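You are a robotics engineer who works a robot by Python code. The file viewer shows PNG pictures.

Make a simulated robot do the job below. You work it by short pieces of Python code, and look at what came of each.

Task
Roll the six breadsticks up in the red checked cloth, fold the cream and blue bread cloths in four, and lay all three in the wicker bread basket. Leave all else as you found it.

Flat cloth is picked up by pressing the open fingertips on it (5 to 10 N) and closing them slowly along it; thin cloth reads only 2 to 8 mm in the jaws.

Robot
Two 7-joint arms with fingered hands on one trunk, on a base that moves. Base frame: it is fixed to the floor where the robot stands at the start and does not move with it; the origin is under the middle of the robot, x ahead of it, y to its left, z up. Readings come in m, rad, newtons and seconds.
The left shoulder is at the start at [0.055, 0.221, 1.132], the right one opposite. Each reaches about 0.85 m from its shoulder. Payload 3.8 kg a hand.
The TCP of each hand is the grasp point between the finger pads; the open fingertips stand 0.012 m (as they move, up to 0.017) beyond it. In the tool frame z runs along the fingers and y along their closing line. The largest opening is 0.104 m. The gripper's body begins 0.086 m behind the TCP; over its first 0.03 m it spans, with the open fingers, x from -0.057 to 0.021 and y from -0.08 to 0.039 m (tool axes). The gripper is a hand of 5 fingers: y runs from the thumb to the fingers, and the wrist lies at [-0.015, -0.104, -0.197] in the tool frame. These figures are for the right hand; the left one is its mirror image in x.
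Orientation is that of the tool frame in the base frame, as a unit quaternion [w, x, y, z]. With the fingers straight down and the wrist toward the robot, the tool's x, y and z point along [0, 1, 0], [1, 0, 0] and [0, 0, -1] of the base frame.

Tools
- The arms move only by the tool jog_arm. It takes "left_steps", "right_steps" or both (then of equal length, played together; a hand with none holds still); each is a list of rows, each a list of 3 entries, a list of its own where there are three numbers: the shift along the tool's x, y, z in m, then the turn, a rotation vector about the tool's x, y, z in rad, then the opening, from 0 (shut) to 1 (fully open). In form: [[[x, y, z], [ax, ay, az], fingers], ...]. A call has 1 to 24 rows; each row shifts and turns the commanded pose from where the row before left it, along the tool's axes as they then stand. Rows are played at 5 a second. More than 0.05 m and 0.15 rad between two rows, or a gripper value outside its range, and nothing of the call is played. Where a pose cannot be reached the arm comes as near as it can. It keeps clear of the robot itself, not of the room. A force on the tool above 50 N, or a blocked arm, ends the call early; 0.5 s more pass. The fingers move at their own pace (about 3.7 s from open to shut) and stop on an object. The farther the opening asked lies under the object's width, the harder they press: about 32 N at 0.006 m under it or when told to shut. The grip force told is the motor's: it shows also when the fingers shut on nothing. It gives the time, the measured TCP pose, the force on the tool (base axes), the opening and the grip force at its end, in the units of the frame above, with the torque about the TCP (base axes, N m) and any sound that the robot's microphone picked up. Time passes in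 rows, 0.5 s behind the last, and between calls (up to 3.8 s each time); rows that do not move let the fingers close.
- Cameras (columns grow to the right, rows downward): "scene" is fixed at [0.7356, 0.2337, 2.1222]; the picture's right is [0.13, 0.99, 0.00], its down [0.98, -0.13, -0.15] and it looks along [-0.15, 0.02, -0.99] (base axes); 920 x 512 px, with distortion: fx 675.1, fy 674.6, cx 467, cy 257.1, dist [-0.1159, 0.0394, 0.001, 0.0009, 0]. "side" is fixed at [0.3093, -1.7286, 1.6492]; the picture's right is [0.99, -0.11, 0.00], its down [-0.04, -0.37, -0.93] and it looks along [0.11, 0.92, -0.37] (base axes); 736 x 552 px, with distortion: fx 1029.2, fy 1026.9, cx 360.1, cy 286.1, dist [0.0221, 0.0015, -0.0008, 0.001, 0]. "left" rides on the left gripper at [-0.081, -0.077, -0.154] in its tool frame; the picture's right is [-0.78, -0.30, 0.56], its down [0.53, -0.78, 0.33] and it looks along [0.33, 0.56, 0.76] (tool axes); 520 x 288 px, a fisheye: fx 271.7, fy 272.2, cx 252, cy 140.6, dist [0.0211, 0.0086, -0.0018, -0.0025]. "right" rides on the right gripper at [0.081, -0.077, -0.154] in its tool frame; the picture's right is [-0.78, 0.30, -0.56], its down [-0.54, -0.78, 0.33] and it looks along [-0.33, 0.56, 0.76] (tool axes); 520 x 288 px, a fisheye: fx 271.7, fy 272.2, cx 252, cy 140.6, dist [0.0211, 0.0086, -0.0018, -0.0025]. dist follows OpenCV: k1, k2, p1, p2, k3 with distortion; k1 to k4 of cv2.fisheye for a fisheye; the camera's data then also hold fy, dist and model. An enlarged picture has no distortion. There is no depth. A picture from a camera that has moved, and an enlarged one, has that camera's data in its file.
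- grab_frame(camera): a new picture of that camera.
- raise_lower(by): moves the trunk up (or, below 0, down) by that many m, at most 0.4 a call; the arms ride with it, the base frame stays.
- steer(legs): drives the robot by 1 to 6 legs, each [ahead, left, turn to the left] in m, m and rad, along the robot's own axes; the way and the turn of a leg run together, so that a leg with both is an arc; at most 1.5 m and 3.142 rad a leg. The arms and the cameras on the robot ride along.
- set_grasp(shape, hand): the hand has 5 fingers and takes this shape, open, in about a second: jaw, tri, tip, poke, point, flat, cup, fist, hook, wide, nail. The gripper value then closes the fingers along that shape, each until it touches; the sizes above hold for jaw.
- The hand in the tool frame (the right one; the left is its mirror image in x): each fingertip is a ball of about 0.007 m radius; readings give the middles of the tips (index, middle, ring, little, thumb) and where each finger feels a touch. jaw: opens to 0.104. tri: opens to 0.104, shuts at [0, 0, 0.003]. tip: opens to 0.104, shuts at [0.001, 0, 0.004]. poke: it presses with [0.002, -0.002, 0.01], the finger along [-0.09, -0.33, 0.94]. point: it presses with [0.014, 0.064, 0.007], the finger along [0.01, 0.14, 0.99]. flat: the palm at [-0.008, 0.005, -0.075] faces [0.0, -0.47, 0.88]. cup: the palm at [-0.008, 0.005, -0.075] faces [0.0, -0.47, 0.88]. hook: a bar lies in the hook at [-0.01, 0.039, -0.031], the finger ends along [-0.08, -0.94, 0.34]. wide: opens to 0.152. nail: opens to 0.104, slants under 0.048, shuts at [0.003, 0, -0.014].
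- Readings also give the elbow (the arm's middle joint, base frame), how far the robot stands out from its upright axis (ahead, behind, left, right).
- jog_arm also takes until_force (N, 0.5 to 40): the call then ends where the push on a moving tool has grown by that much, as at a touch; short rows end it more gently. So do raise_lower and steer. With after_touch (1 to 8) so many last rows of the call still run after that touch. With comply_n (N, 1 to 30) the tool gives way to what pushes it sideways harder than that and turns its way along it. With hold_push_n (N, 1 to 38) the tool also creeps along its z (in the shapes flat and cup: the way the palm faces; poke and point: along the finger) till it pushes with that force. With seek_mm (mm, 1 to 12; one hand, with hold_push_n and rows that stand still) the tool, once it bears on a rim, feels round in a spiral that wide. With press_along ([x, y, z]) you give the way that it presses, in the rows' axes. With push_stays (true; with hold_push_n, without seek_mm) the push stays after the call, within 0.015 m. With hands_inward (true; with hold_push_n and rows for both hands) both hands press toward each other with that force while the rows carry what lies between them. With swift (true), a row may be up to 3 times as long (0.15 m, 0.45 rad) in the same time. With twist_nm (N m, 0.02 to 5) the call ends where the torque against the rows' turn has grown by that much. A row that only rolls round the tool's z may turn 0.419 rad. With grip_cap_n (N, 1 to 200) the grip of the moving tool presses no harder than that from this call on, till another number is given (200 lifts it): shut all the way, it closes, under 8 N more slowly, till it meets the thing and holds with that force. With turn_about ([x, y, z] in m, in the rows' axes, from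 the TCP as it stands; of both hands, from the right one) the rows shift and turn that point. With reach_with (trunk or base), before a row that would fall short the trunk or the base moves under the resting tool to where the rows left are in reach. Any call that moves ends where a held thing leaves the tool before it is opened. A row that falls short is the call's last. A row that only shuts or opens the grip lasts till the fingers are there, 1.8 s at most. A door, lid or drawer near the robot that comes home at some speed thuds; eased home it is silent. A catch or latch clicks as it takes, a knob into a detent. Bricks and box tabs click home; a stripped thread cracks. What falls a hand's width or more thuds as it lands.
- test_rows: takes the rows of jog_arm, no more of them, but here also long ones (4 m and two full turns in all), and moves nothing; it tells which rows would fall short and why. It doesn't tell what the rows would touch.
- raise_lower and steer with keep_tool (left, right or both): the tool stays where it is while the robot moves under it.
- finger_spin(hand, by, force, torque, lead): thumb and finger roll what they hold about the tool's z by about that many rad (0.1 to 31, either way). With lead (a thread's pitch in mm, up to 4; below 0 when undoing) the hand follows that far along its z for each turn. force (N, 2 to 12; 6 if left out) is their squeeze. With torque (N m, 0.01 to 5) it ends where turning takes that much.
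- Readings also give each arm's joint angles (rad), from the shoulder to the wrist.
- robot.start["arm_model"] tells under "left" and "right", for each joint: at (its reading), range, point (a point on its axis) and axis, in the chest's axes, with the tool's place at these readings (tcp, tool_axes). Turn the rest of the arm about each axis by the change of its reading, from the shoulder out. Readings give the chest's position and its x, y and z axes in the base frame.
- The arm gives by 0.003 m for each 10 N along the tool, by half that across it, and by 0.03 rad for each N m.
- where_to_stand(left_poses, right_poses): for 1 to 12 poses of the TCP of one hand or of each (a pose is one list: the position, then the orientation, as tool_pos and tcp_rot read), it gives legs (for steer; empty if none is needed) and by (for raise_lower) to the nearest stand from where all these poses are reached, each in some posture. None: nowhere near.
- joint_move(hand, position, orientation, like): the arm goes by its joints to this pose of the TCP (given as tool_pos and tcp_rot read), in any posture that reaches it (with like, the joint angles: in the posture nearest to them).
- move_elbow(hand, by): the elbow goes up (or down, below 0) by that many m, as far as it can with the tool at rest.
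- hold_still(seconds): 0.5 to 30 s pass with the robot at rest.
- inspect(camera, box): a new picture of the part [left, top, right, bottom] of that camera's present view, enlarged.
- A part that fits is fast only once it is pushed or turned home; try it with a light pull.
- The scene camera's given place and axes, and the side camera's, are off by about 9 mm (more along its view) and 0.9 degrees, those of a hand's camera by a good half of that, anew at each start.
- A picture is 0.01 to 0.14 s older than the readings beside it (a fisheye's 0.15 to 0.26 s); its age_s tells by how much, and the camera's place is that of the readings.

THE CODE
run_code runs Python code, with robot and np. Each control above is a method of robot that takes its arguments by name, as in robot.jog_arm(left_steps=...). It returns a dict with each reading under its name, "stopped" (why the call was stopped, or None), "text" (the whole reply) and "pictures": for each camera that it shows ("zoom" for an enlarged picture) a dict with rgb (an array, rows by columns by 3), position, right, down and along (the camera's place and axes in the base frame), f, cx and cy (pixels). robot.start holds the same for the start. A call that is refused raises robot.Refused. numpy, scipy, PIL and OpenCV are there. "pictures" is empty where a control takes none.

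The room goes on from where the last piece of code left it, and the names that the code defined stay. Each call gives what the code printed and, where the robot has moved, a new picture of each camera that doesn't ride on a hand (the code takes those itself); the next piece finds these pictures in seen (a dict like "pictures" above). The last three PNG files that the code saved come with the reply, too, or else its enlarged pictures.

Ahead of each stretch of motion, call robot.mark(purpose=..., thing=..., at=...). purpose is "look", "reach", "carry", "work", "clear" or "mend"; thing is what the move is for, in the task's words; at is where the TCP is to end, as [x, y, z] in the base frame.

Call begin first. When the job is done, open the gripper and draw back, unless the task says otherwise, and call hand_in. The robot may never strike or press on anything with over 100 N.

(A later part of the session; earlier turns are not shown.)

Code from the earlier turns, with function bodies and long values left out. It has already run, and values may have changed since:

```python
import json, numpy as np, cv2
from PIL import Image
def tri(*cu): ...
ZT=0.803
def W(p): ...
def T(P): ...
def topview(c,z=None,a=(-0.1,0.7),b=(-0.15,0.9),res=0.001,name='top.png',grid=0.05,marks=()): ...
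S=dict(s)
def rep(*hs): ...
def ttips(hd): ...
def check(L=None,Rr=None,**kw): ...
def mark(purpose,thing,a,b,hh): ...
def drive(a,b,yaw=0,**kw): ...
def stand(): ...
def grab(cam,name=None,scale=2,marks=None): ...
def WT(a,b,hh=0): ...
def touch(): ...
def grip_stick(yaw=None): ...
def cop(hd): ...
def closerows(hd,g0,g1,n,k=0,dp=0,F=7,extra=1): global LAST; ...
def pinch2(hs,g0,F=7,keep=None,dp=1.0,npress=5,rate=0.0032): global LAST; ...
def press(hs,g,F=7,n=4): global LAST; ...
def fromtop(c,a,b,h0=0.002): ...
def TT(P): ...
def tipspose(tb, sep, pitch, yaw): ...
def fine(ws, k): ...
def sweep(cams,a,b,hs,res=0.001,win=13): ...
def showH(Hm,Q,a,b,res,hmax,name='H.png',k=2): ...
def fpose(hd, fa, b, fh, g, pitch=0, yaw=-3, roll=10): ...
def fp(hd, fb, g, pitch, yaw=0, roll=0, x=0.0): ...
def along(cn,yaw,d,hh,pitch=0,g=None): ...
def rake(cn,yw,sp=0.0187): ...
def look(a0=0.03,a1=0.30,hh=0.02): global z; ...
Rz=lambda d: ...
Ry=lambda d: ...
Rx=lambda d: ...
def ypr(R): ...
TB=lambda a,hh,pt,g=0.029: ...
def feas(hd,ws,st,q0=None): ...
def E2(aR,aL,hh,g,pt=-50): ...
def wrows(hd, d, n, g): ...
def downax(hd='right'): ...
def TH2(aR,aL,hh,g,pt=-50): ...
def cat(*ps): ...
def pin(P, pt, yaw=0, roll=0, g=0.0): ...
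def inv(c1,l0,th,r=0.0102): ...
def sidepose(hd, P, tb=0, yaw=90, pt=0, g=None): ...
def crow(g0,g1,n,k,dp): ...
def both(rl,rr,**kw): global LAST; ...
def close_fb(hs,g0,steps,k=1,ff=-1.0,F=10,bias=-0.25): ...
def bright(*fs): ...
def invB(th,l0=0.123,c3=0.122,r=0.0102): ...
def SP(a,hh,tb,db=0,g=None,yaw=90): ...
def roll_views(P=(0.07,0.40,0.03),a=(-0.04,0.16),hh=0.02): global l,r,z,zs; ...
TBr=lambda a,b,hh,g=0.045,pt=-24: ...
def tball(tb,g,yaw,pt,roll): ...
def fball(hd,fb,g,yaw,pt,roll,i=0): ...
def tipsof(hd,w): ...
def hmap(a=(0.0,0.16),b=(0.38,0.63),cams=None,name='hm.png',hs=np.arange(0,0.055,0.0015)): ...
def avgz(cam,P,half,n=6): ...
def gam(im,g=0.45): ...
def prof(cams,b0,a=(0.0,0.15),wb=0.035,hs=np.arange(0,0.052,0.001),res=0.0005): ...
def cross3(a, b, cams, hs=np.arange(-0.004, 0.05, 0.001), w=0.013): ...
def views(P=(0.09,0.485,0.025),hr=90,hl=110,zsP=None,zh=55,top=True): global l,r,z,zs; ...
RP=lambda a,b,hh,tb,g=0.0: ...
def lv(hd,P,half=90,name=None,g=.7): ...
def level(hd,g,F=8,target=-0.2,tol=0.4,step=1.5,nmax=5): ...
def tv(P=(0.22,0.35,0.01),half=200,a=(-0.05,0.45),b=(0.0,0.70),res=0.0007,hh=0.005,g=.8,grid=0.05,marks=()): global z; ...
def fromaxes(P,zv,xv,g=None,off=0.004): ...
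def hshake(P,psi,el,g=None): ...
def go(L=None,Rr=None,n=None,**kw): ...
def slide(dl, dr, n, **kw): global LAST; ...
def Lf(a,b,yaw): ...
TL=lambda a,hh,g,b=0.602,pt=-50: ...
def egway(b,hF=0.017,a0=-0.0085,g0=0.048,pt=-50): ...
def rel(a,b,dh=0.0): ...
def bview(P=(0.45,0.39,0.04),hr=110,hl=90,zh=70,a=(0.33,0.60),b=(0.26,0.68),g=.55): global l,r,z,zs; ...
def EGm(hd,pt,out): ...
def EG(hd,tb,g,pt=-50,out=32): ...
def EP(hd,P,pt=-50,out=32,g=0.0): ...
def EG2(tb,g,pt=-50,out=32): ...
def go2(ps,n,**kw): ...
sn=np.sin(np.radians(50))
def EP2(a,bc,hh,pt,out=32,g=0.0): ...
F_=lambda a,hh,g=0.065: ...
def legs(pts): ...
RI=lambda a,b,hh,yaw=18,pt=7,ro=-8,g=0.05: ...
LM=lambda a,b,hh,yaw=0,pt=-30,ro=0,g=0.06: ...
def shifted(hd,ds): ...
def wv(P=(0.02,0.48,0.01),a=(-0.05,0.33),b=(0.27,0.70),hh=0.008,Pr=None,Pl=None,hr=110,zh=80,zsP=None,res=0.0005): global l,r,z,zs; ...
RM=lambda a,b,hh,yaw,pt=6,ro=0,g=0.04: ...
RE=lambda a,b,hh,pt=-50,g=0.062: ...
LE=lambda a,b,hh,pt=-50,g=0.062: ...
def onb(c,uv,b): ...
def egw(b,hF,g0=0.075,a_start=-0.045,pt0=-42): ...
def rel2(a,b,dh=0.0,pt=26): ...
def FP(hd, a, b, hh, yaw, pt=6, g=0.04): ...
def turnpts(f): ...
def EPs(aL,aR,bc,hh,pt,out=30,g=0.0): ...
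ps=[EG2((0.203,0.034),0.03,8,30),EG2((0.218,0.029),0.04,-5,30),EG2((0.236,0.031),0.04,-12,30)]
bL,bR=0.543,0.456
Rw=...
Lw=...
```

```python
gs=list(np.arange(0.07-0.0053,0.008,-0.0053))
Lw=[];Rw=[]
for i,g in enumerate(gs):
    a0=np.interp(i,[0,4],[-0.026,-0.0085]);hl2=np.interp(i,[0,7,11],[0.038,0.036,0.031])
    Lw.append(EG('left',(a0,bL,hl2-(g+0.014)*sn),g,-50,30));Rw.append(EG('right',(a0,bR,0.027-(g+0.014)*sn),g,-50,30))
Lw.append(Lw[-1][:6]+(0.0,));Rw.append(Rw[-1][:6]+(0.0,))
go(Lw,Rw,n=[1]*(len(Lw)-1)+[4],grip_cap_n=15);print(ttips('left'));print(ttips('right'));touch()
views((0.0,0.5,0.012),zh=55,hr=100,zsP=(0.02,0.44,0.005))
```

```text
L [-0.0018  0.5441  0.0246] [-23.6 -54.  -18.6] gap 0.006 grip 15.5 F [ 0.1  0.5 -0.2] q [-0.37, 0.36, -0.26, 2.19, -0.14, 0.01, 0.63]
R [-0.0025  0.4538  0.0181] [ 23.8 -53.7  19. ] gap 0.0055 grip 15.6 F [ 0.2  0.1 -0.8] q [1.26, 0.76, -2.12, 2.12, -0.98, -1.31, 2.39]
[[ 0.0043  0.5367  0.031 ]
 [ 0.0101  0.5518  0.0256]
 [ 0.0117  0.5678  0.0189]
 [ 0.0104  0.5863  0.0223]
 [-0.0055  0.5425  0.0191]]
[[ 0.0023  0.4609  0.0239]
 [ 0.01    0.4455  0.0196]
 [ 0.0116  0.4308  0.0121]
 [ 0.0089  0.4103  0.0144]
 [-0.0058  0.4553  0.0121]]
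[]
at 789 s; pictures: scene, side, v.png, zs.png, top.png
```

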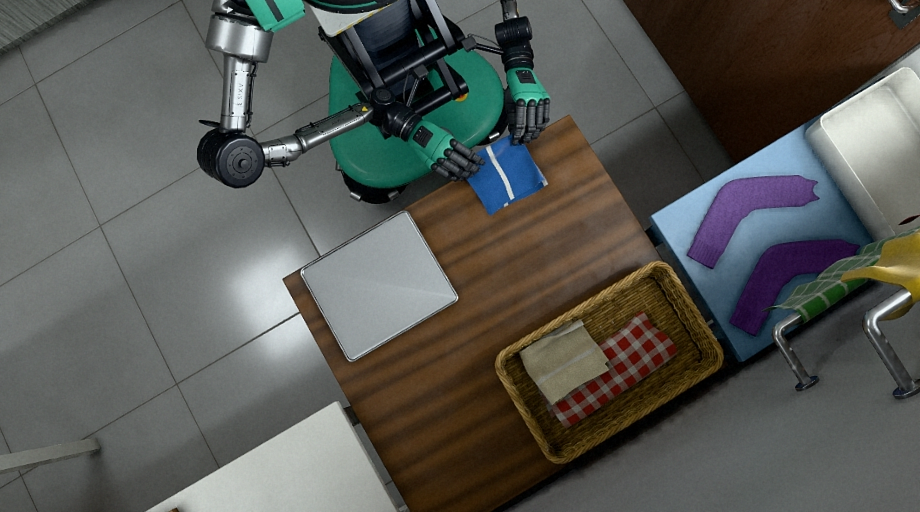

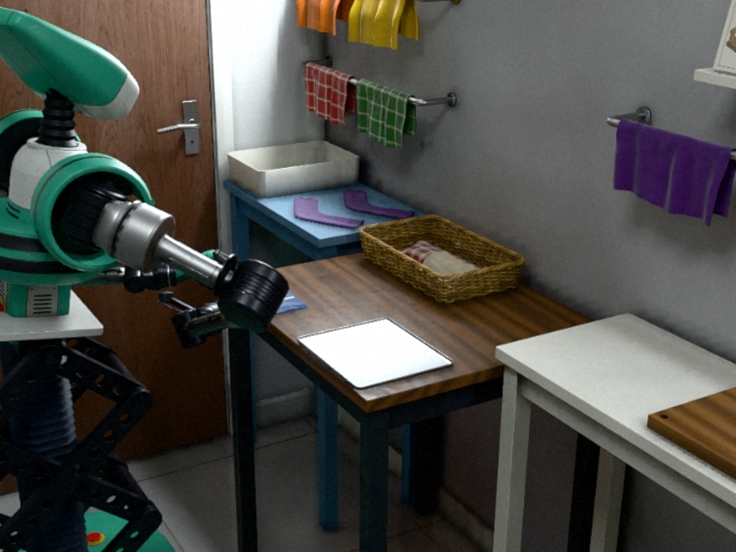

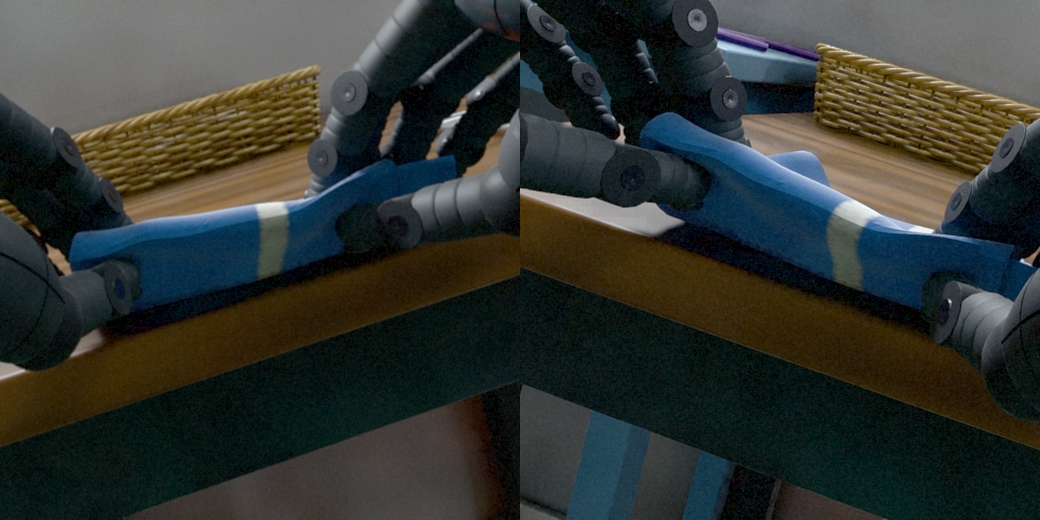

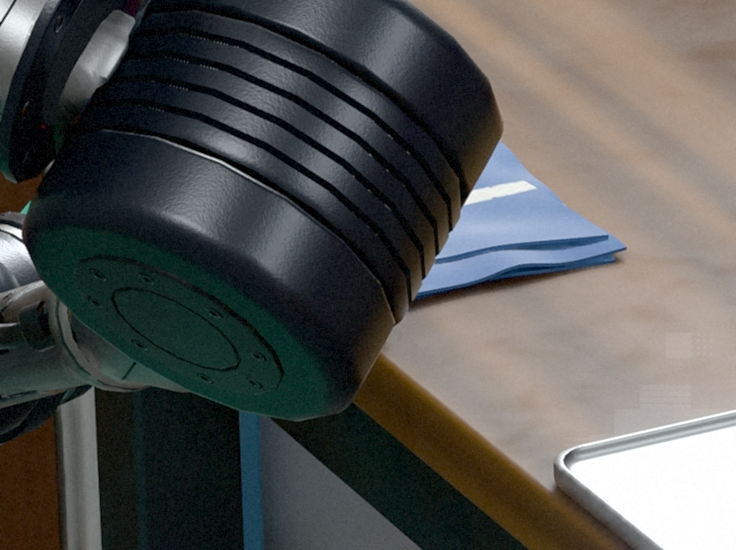

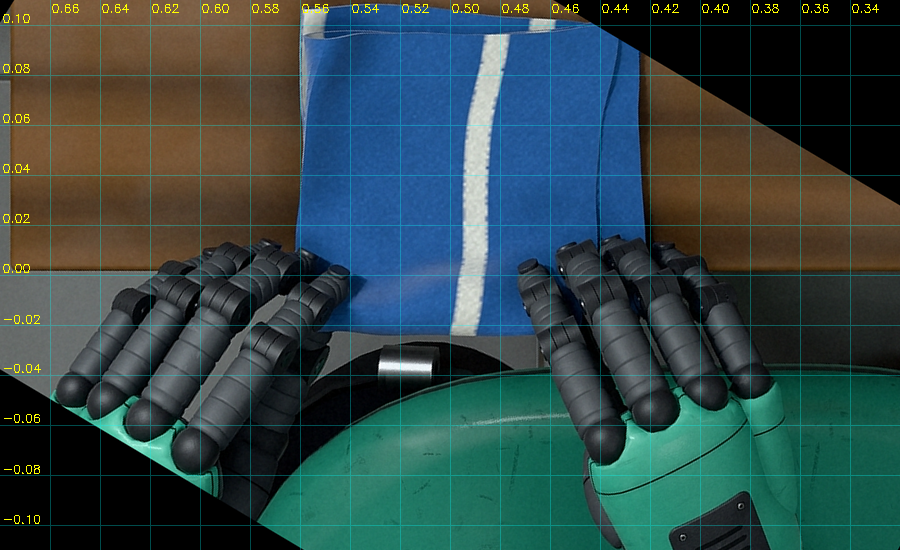

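```python
X,e=tri((seen['scene'],(652,214)),(seen['side'],(320,240)));print('side table corner',T(X)-[0,0,ZT],e)
DP=0.0855
mark('carry','folded blue bread cloth',0.412,0.51,0.085)
def EPt(a,bc,hh,pt,g=0.0): return EP('left',(a,bc+DP/2,hh),pt,30,g),EP('right',(a,bc-DP/2,hh),pt,30,g)
go2([EPt(0.006,0.499,0.05,-47),EPt(0.035,0.502,0.098,-40),EPt(0.10,0.515,0.16,-30),EPt(0.17,0.53,0.2,-25)],[3,3,4,3])
print('elbows',T(S['left_elbow'])-[0,0,ZT],T(S['right_elbow'])-[0,0,ZT])
views((0.18,0.53,0.145),zh=60,hr=110,zsP=(0.18,0.53,0.145))
```

```text
side table corner [0.2786 0.7143 0.0095] [0.0106, 0.0106]
L [0.1685 0.5743 0.2048] [-13.5 -28.  -26.9] gap 0.006 grip 14.7 F [-0.1  0.6  0. ] q [0.72, 0.58, -0.36, 1.98, 0.66, -1.03, 0.7]
R [0.1691 0.4837 0.203 ] [ 13.9 -28.1  27.1] gap 0.0034 grip 15.0 F [-0.3 -0.1 -0.8] q [1.89, 0.68, -1.81, 1.9, 0.46, -0.75, 1.92]
elbows [-0.2286  0.8348  0.132 ] [-0.1379  0.0802  0.361 ]
at 793 s; pictures: scene, side, v.png, zs.png, top.png
```

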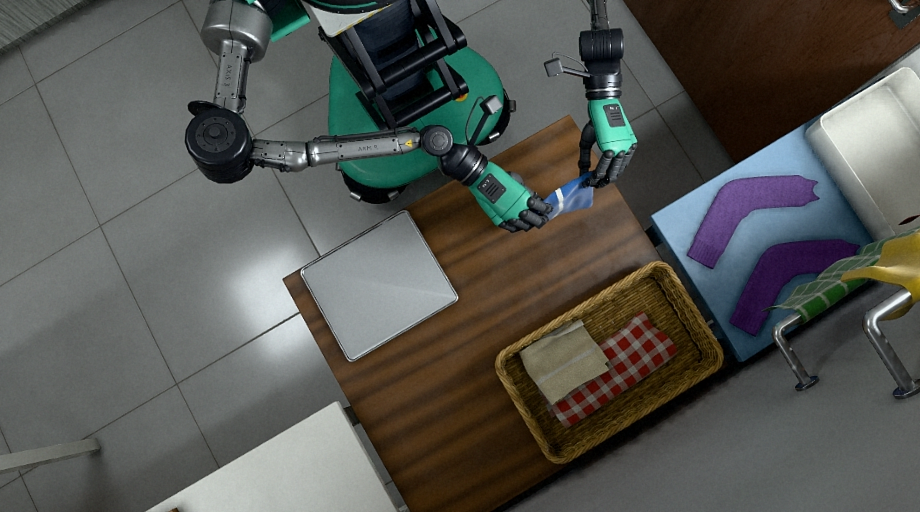

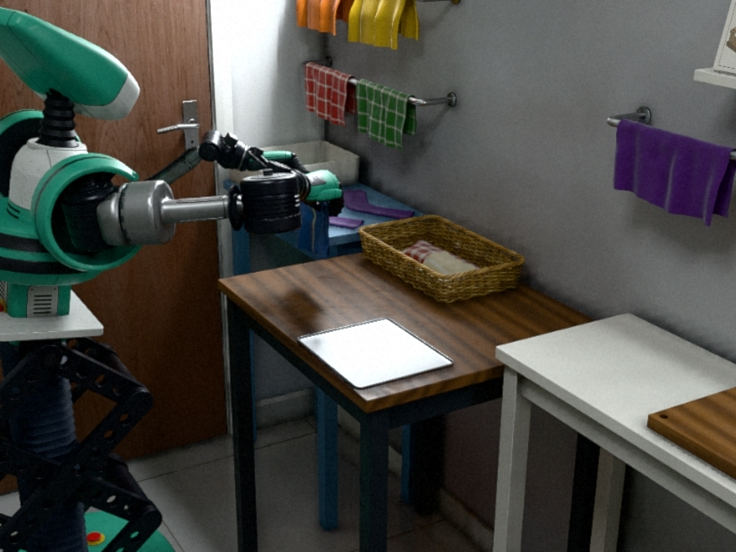

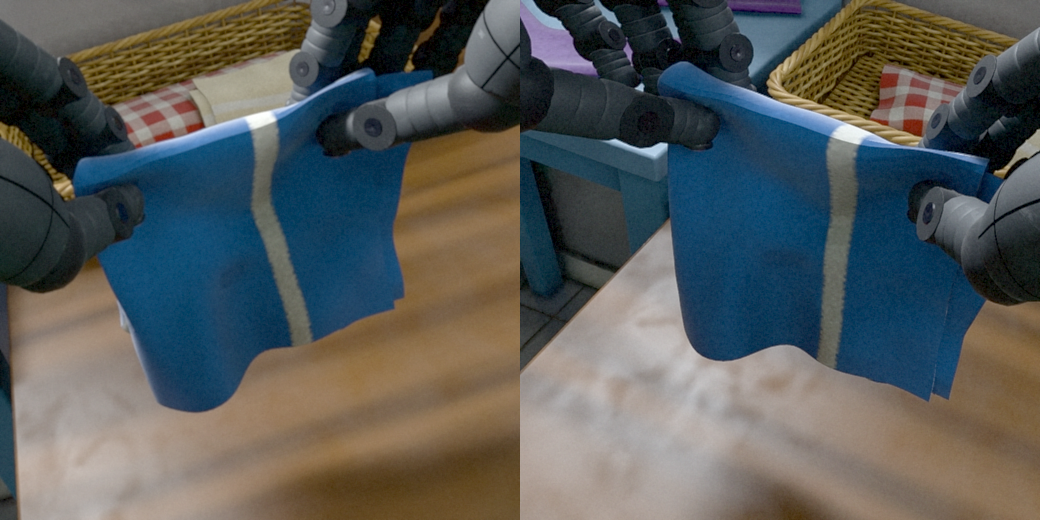

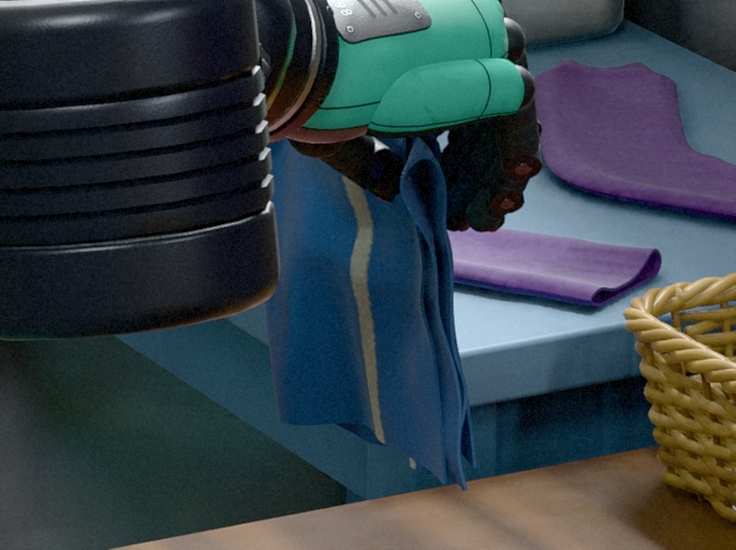

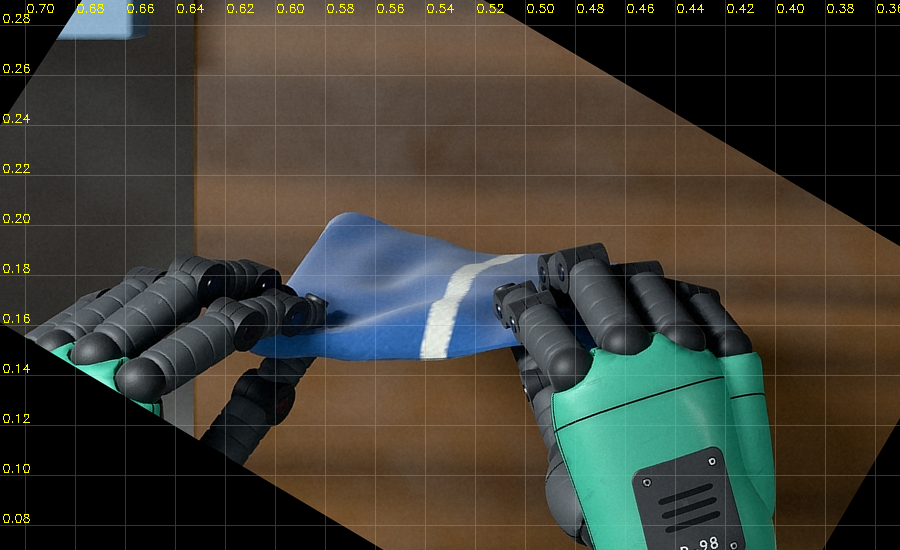

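```python
drive(-0.285,0.483,0);rep()
ps=[EPt(0.43,0.553,0.195,-28),EPt(0.505,0.553,0.168,-32),EPt(0.505,0.553,0.146,-35),EPt(0.482,0.553,0.126,-35),EPt(0.447,0.553,0.103,-30)]
check([p[0] for p in ps],[p[1] for p in ps],n=[3,3,2,2,3])
go2(ps,[3,3,2,2,3]);print('elbows',T(S['left_elbow'])-[0,0,ZT],T(S['right_elbow'])-[0,0,ZT])
bview((0.47,0.55,0.06),hl=110)
```

```text
stand [-0.2815  0.484 ] 0.1 None
L [0.3259 0.5993 0.2029] [-13.5 -27.9 -26.9] gap 0.006 grip 15.8 F [ 0.   0.5 -0.3] q [0.72, 0.58, -0.36, 1.99, 0.66, -1.03, 0.7]
R [0.3264 0.5083 0.2006] [ 13.8 -27.9  27.2] gap 0.0034 grip 15.4 F [ 0.   0.1 -1.1] q [1.89, 0.68, -1.81, 1.9, 0.45, -0.75, 1.92]
13 rows: every row is in reach
left 
OFF right 0.0041 0.006
L [0.4435 0.5975 0.1098] [-15.9 -33.8 -25.7] gap 0.006 grip 15.0 F [-0.1  0.6  0.2] q [0.83, 0.37, -0.45, 1.38, 0.72, -0.6, 0.33]
R [0.4424 0.5082 0.1092] [ 16.4 -34.   25.5] gap 0.0036 grip 15.4 F [-0.5 -0.3 -0.9] q [1.52, 0.44, -1.64, 1.29, 0.13, -0.44, 1.88]
elbows [-0.037   0.8024  0.129 ] [0.0433 0.1683 0.268 ]
at 800 s; pictures: scene, side, v.png, zs.png, top.png
```

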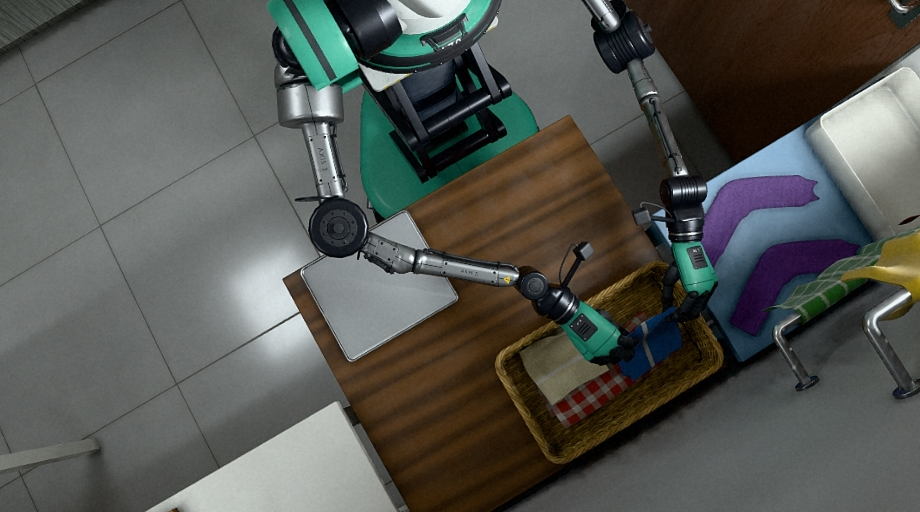

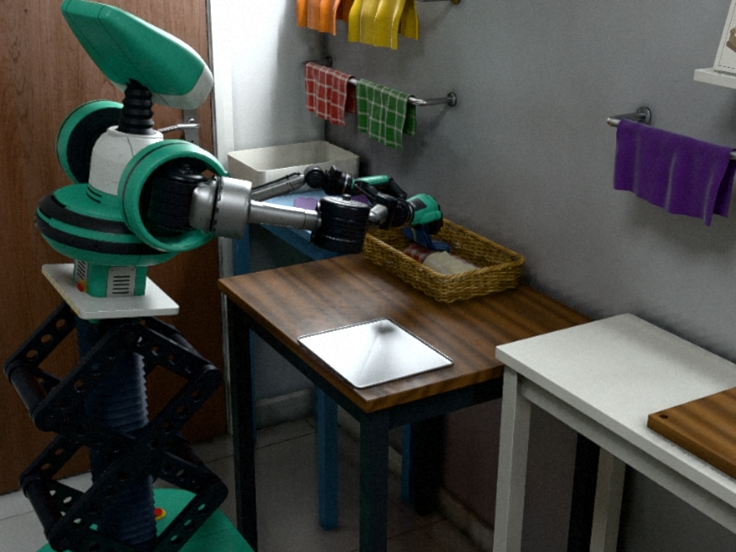

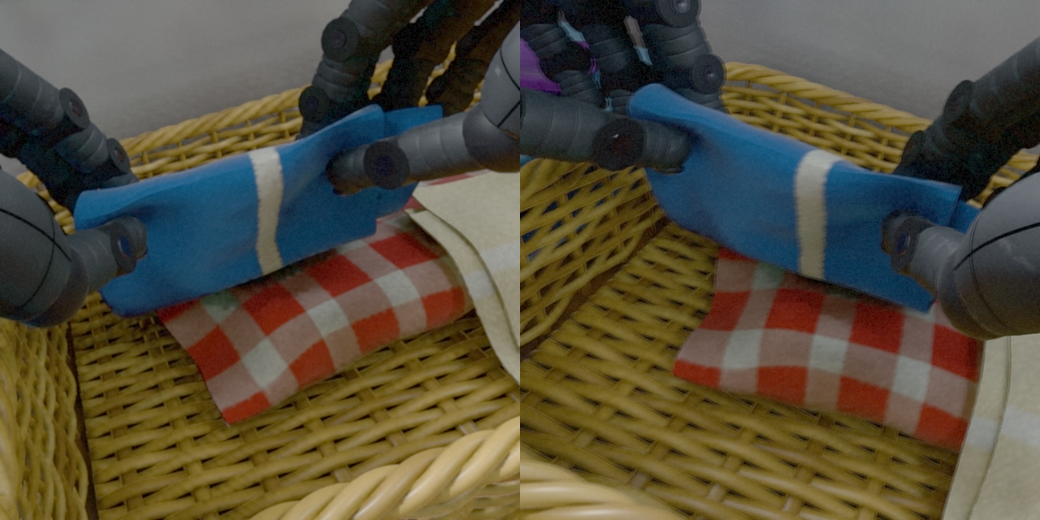

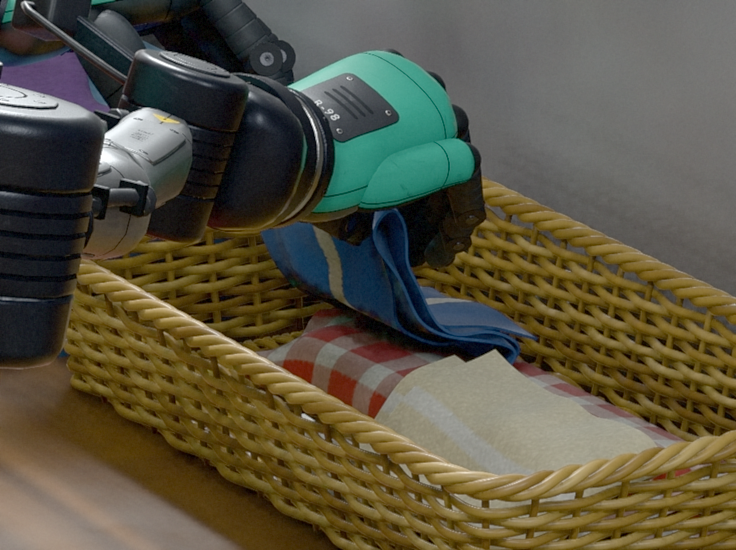

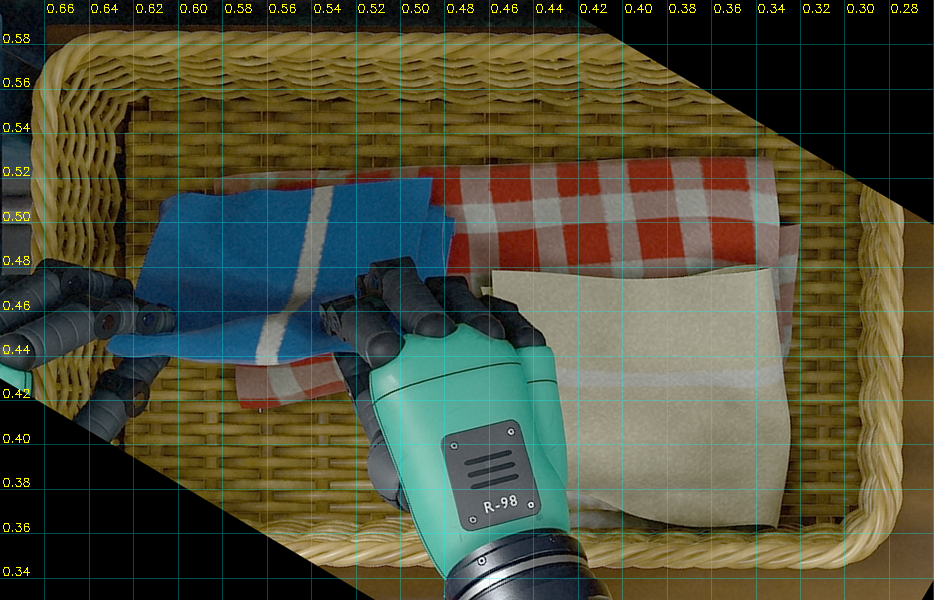

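```python
go2([EPt(0.424,0.553,0.092,-20),EPt(0.408,0.553,0.084,-12)],[2,2]);print(ttips('left'))
bview((0.47,0.54,0.045),hl=110,zh=45)
```

```text
L [0.4064 0.5972 0.0897] [ -6.8 -14.3 -29. ] gap 0.006 grip 14.6 F [0.4 0.4 0.2] q [0.86, 0.39, -0.45, 1.43, 0.74, -0.94, 0.48]
R [0.4088 0.5083 0.0884] [  6.3 -13.7  29.4] gap 0.0039 grip 15.1 F [ 0.  -0.2 -0.5] q [1.76, 0.42, -1.92, 1.32, 0.84, -0.44, 1.64]
[[0.4141 0.5906 0.0913]
 [0.4153 0.6042 0.0832]
 [0.4127 0.6213 0.0758]
 [0.4131 0.6399 0.0806]
 [0.4001 0.5957 0.0876]]
at 802 s; pictures: scene, side, v.png, zs.png, top.png
```

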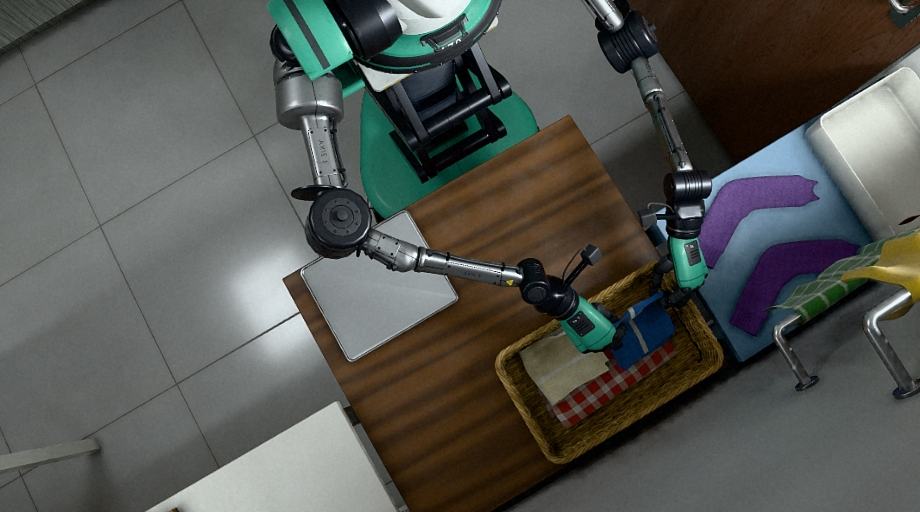

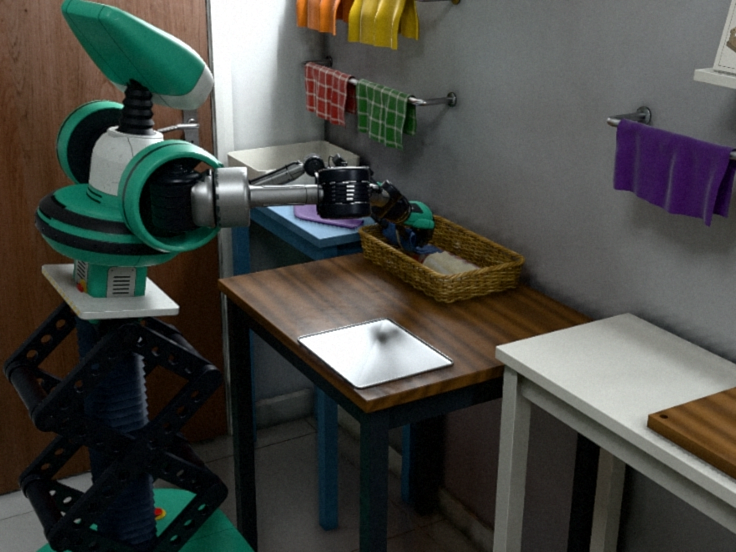

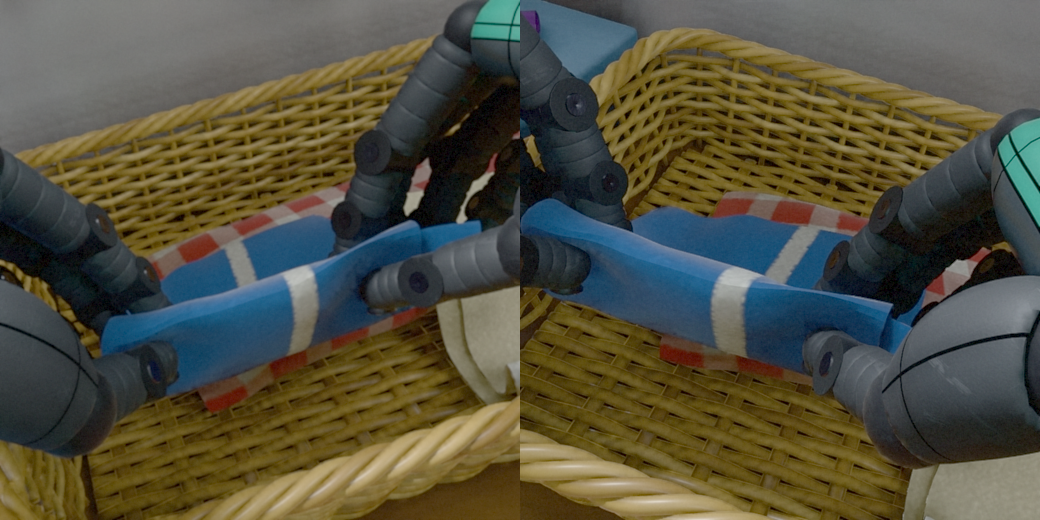

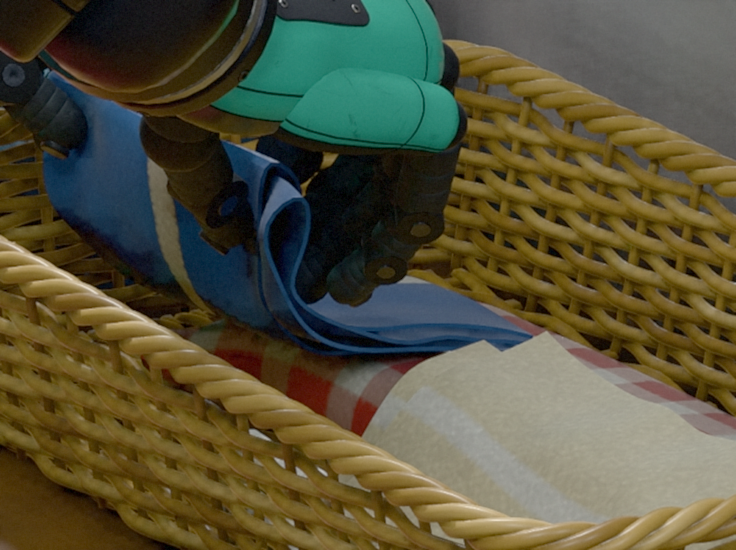

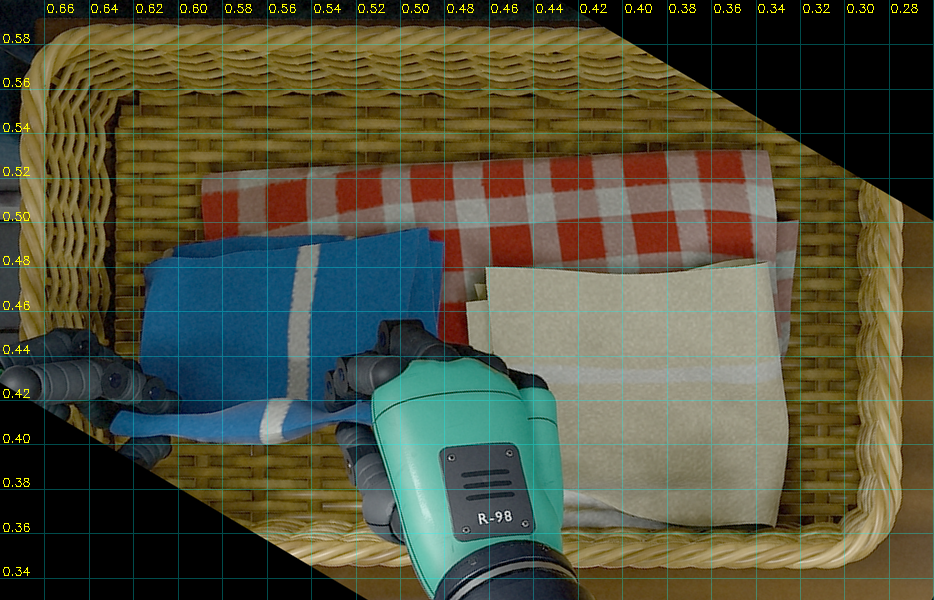

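```python
mark('clear','folded blue bread cloth',0.37,0.51,0.14)
go2([EPt(0.402,0.553,0.082,-14),EPt(0.396,0.553,0.085,-10,0.018),EPt(0.379,0.553,0.094,-7,0.04),EPt(0.372,0.553,0.13,-7,0.04)],[1,3,4,2])
bview((0.43,0.54,0.03),hl=120,hr=120,zh=60)
```

```text
L [0.3706 0.5969 0.1357] [ -4.2  -8.6 -29.7] gap 0.0398 grip 0.0 F [-0.3  0.5  0. ] q [0.88, 0.44, -0.43, 1.59, 0.76, -1.16, 0.6]
R [0.3731 0.508  0.1348] [ 4.  -8.2 30. ] gap 0.039 grip 0.1 F [-0.1 -0.4 -0.7] q [1.9, 0.49, -1.93, 1.49, 1.06, -0.55, 1.56]
at 804 s; pictures: scene, side, v.png, zs.png, top.png
```

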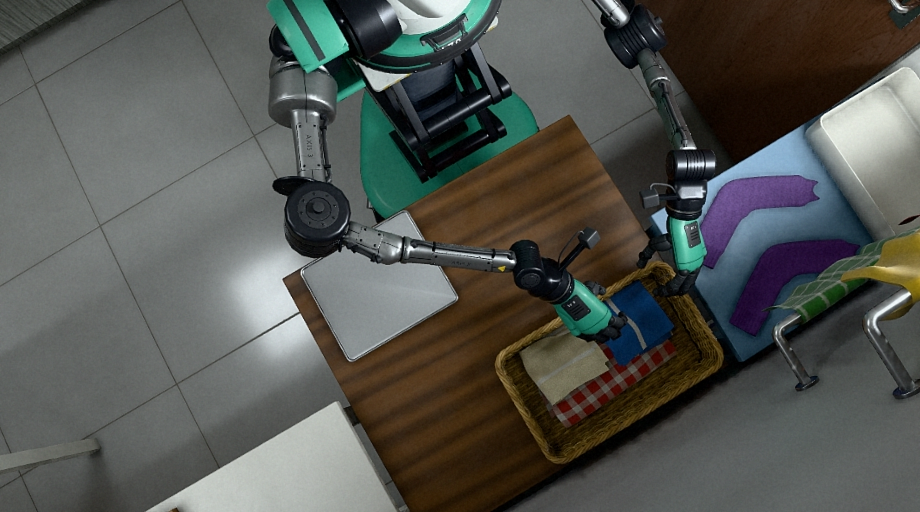

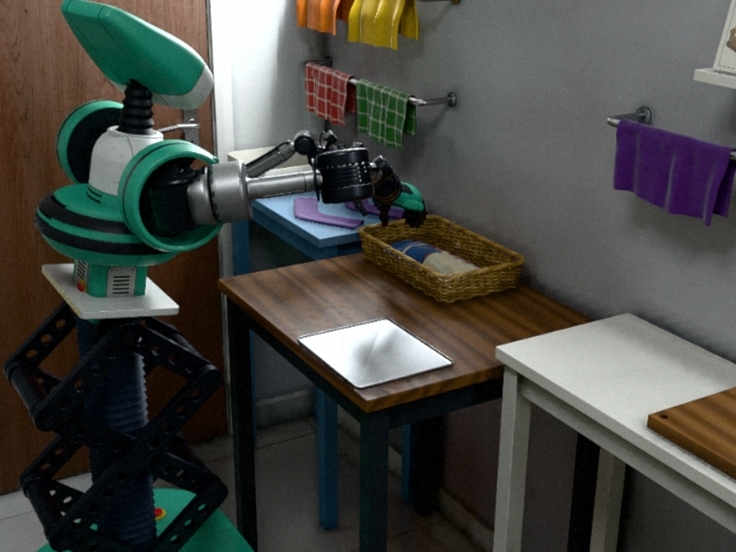

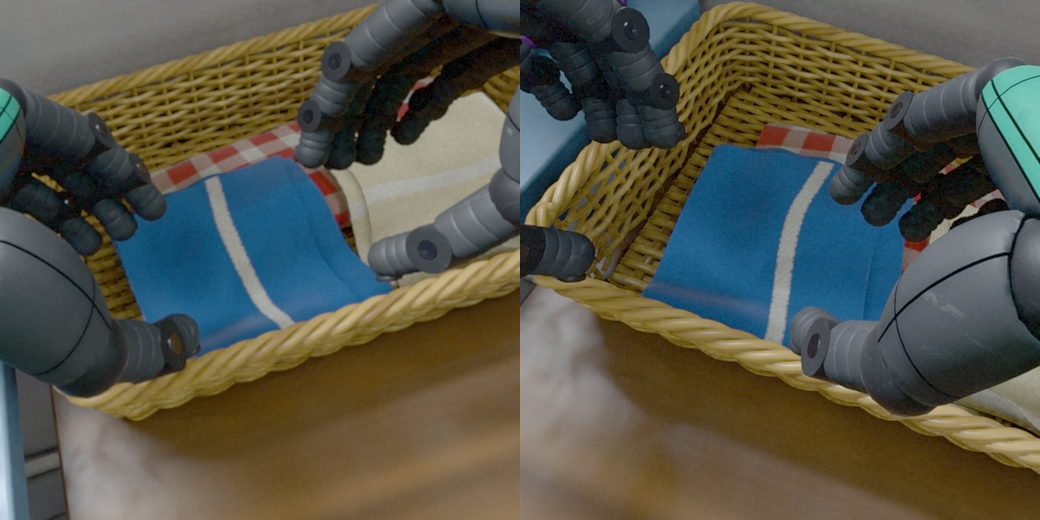

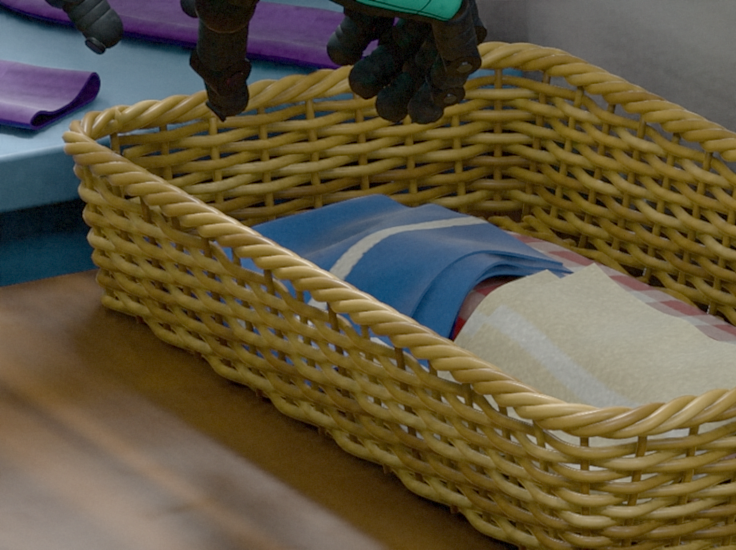

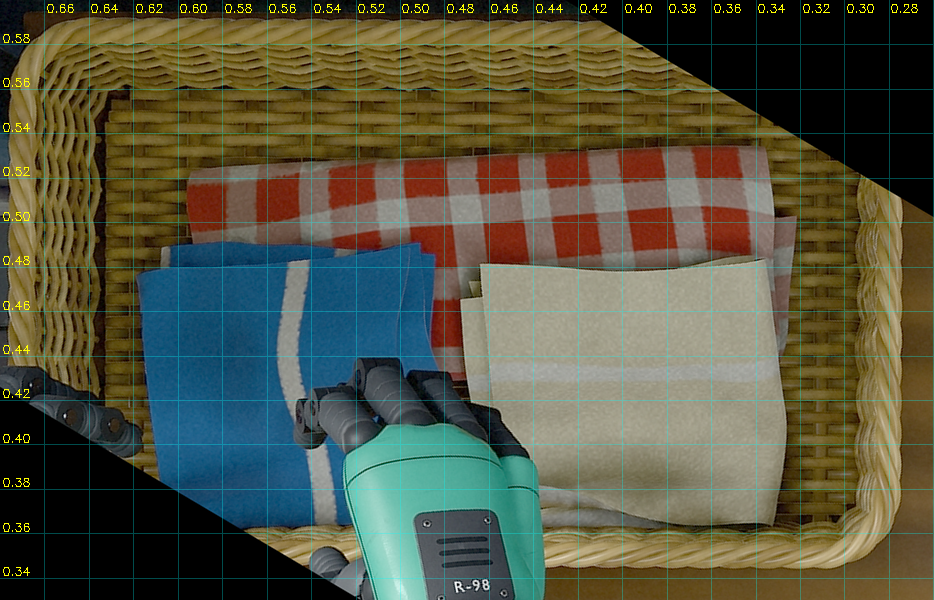

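```python
mark('clear','wicker bread basket',0.20,0.36,0.22)
Lw=[(0.31,0.61,0.185,-6,-12,-22,0.104),(0.22,0.635,0.22,-8,-15,-12)]
Rw=[(0.31,0.46,0.185,6,-12,22,0.104),(0.21,0.36,0.22,8,-15,12)]
go(Lw,Rw,n=[5,7])
z=avgz('scene',WT(0.46,0.47,0.025),140,5);z['rgb']=gam(z['rgb'],.55);topview(z,ZT+0.028,(0.33,0.60),(0.26,0.68),0.0004,'top.png',0.02)
r=avgz('right',WT(0.45,0.47,0.02),100,3);l=avgz('left',WT(0.45,0.47,0.02),100,3);Image.fromarray(np.hstack([gam(l['rgb'],.55),gam(r['rgb'],.55)])).save('v.png')
zs=avgz('side',WT(0.46,0.45,0.04),70,3);Image.fromarray(gam(zs['rgb'],.6)).save('zs.png')
```

```text
L [0.2184 0.6333 0.2208] [ -8.3 -15.2 -12.1] gap 0.0993 grip 0.1 F [0.1 0.6 0.3] q [0.77, 0.75, -0.33, 2.31, 0.74, -1.52, 0.77]
R [0.2108 0.3607 0.2204] [  7.9 -14.8  12.1] gap 0.098 grip 0.1 F [ 0.3 -0.4 -0.7] q [2.32, 1.16, -2.0, 2.34, 1.0, -0.95, 1.39]
at 808 s; pictures: scene, side, top.png, v.png, zs.png
```

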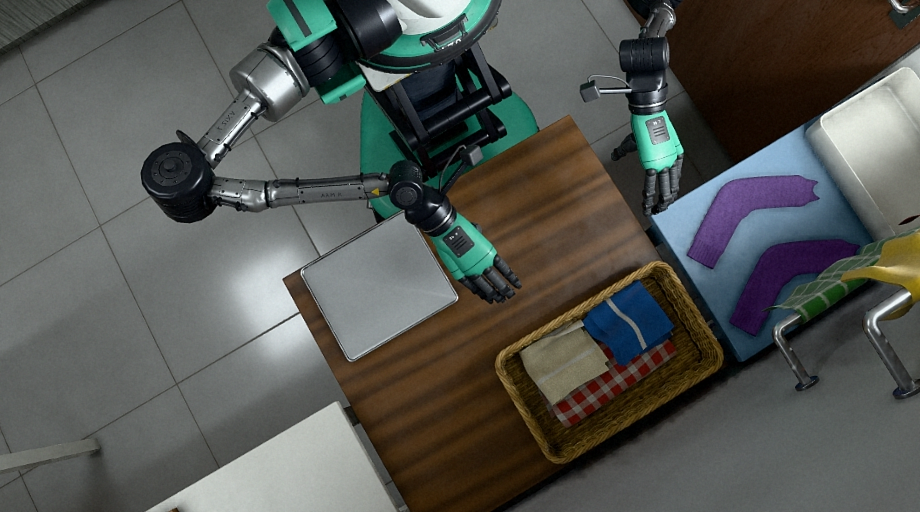

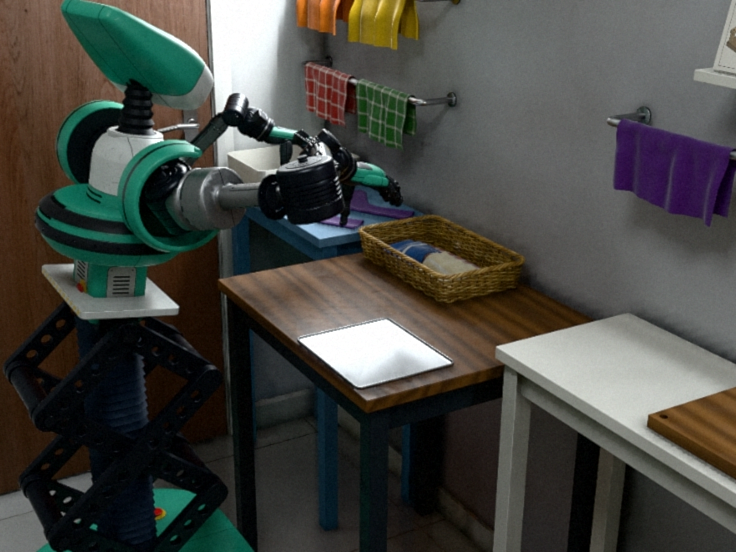

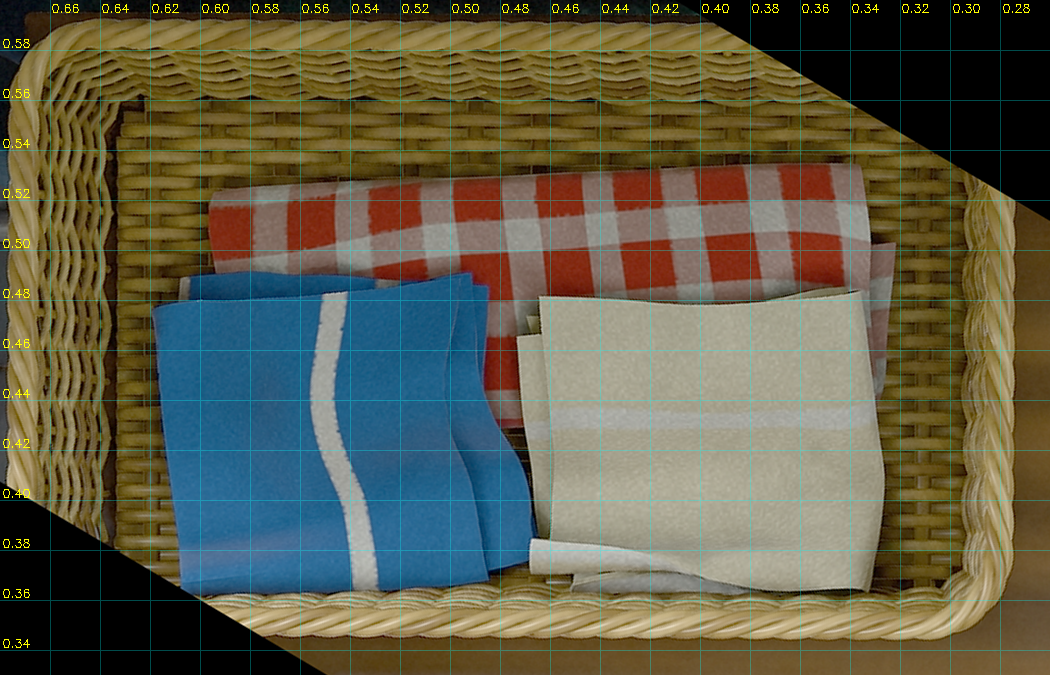

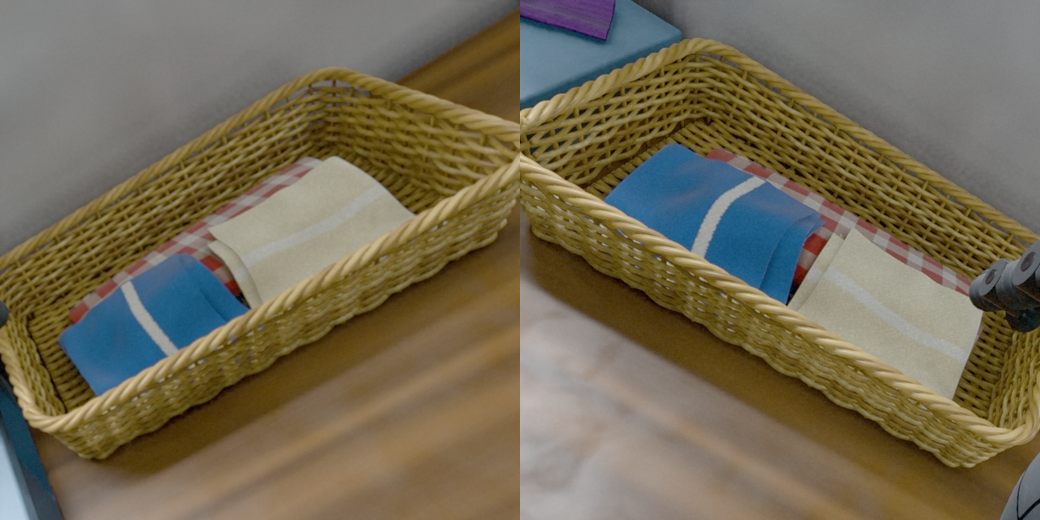

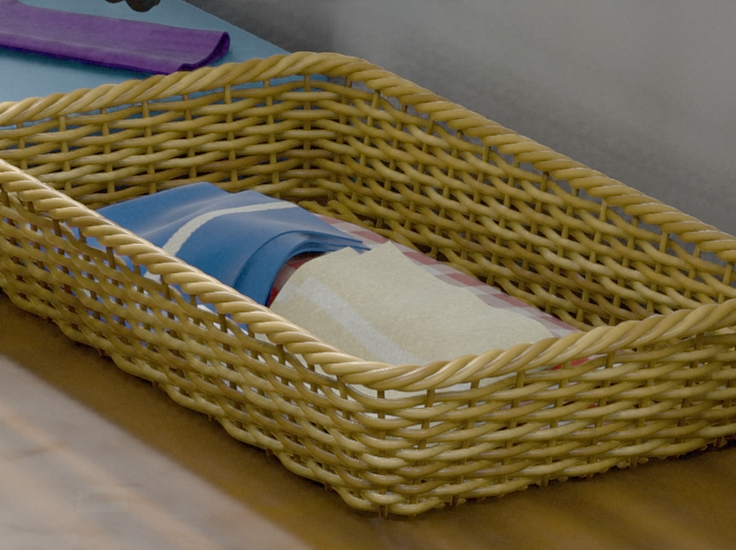

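```python
p0=robot.start['pictures']
sc=grab('scene');sd=grab('side')
Image.fromarray(np.vstack([p0['scene']['rgb'],sc['rgb']]).astype('u1')).save('t.png')
Image.fromarray(np.hstack([p0['side']['rgb'],sd['rgb']]).astype('u1')).save('t2.png')
z1=avgz('scene',WT(0.485,0.335,0.02),28,5);z2=avgz('scene',WT(0.50,0.595,0.02),28,5)
Image.fromarray(np.vstack([gam(z1['rgb'],.5),gam(z2['rgb'],.5)])).save('z.png')
```

```text
at 811 s; pictures: t.png, t2.png, z.png
```

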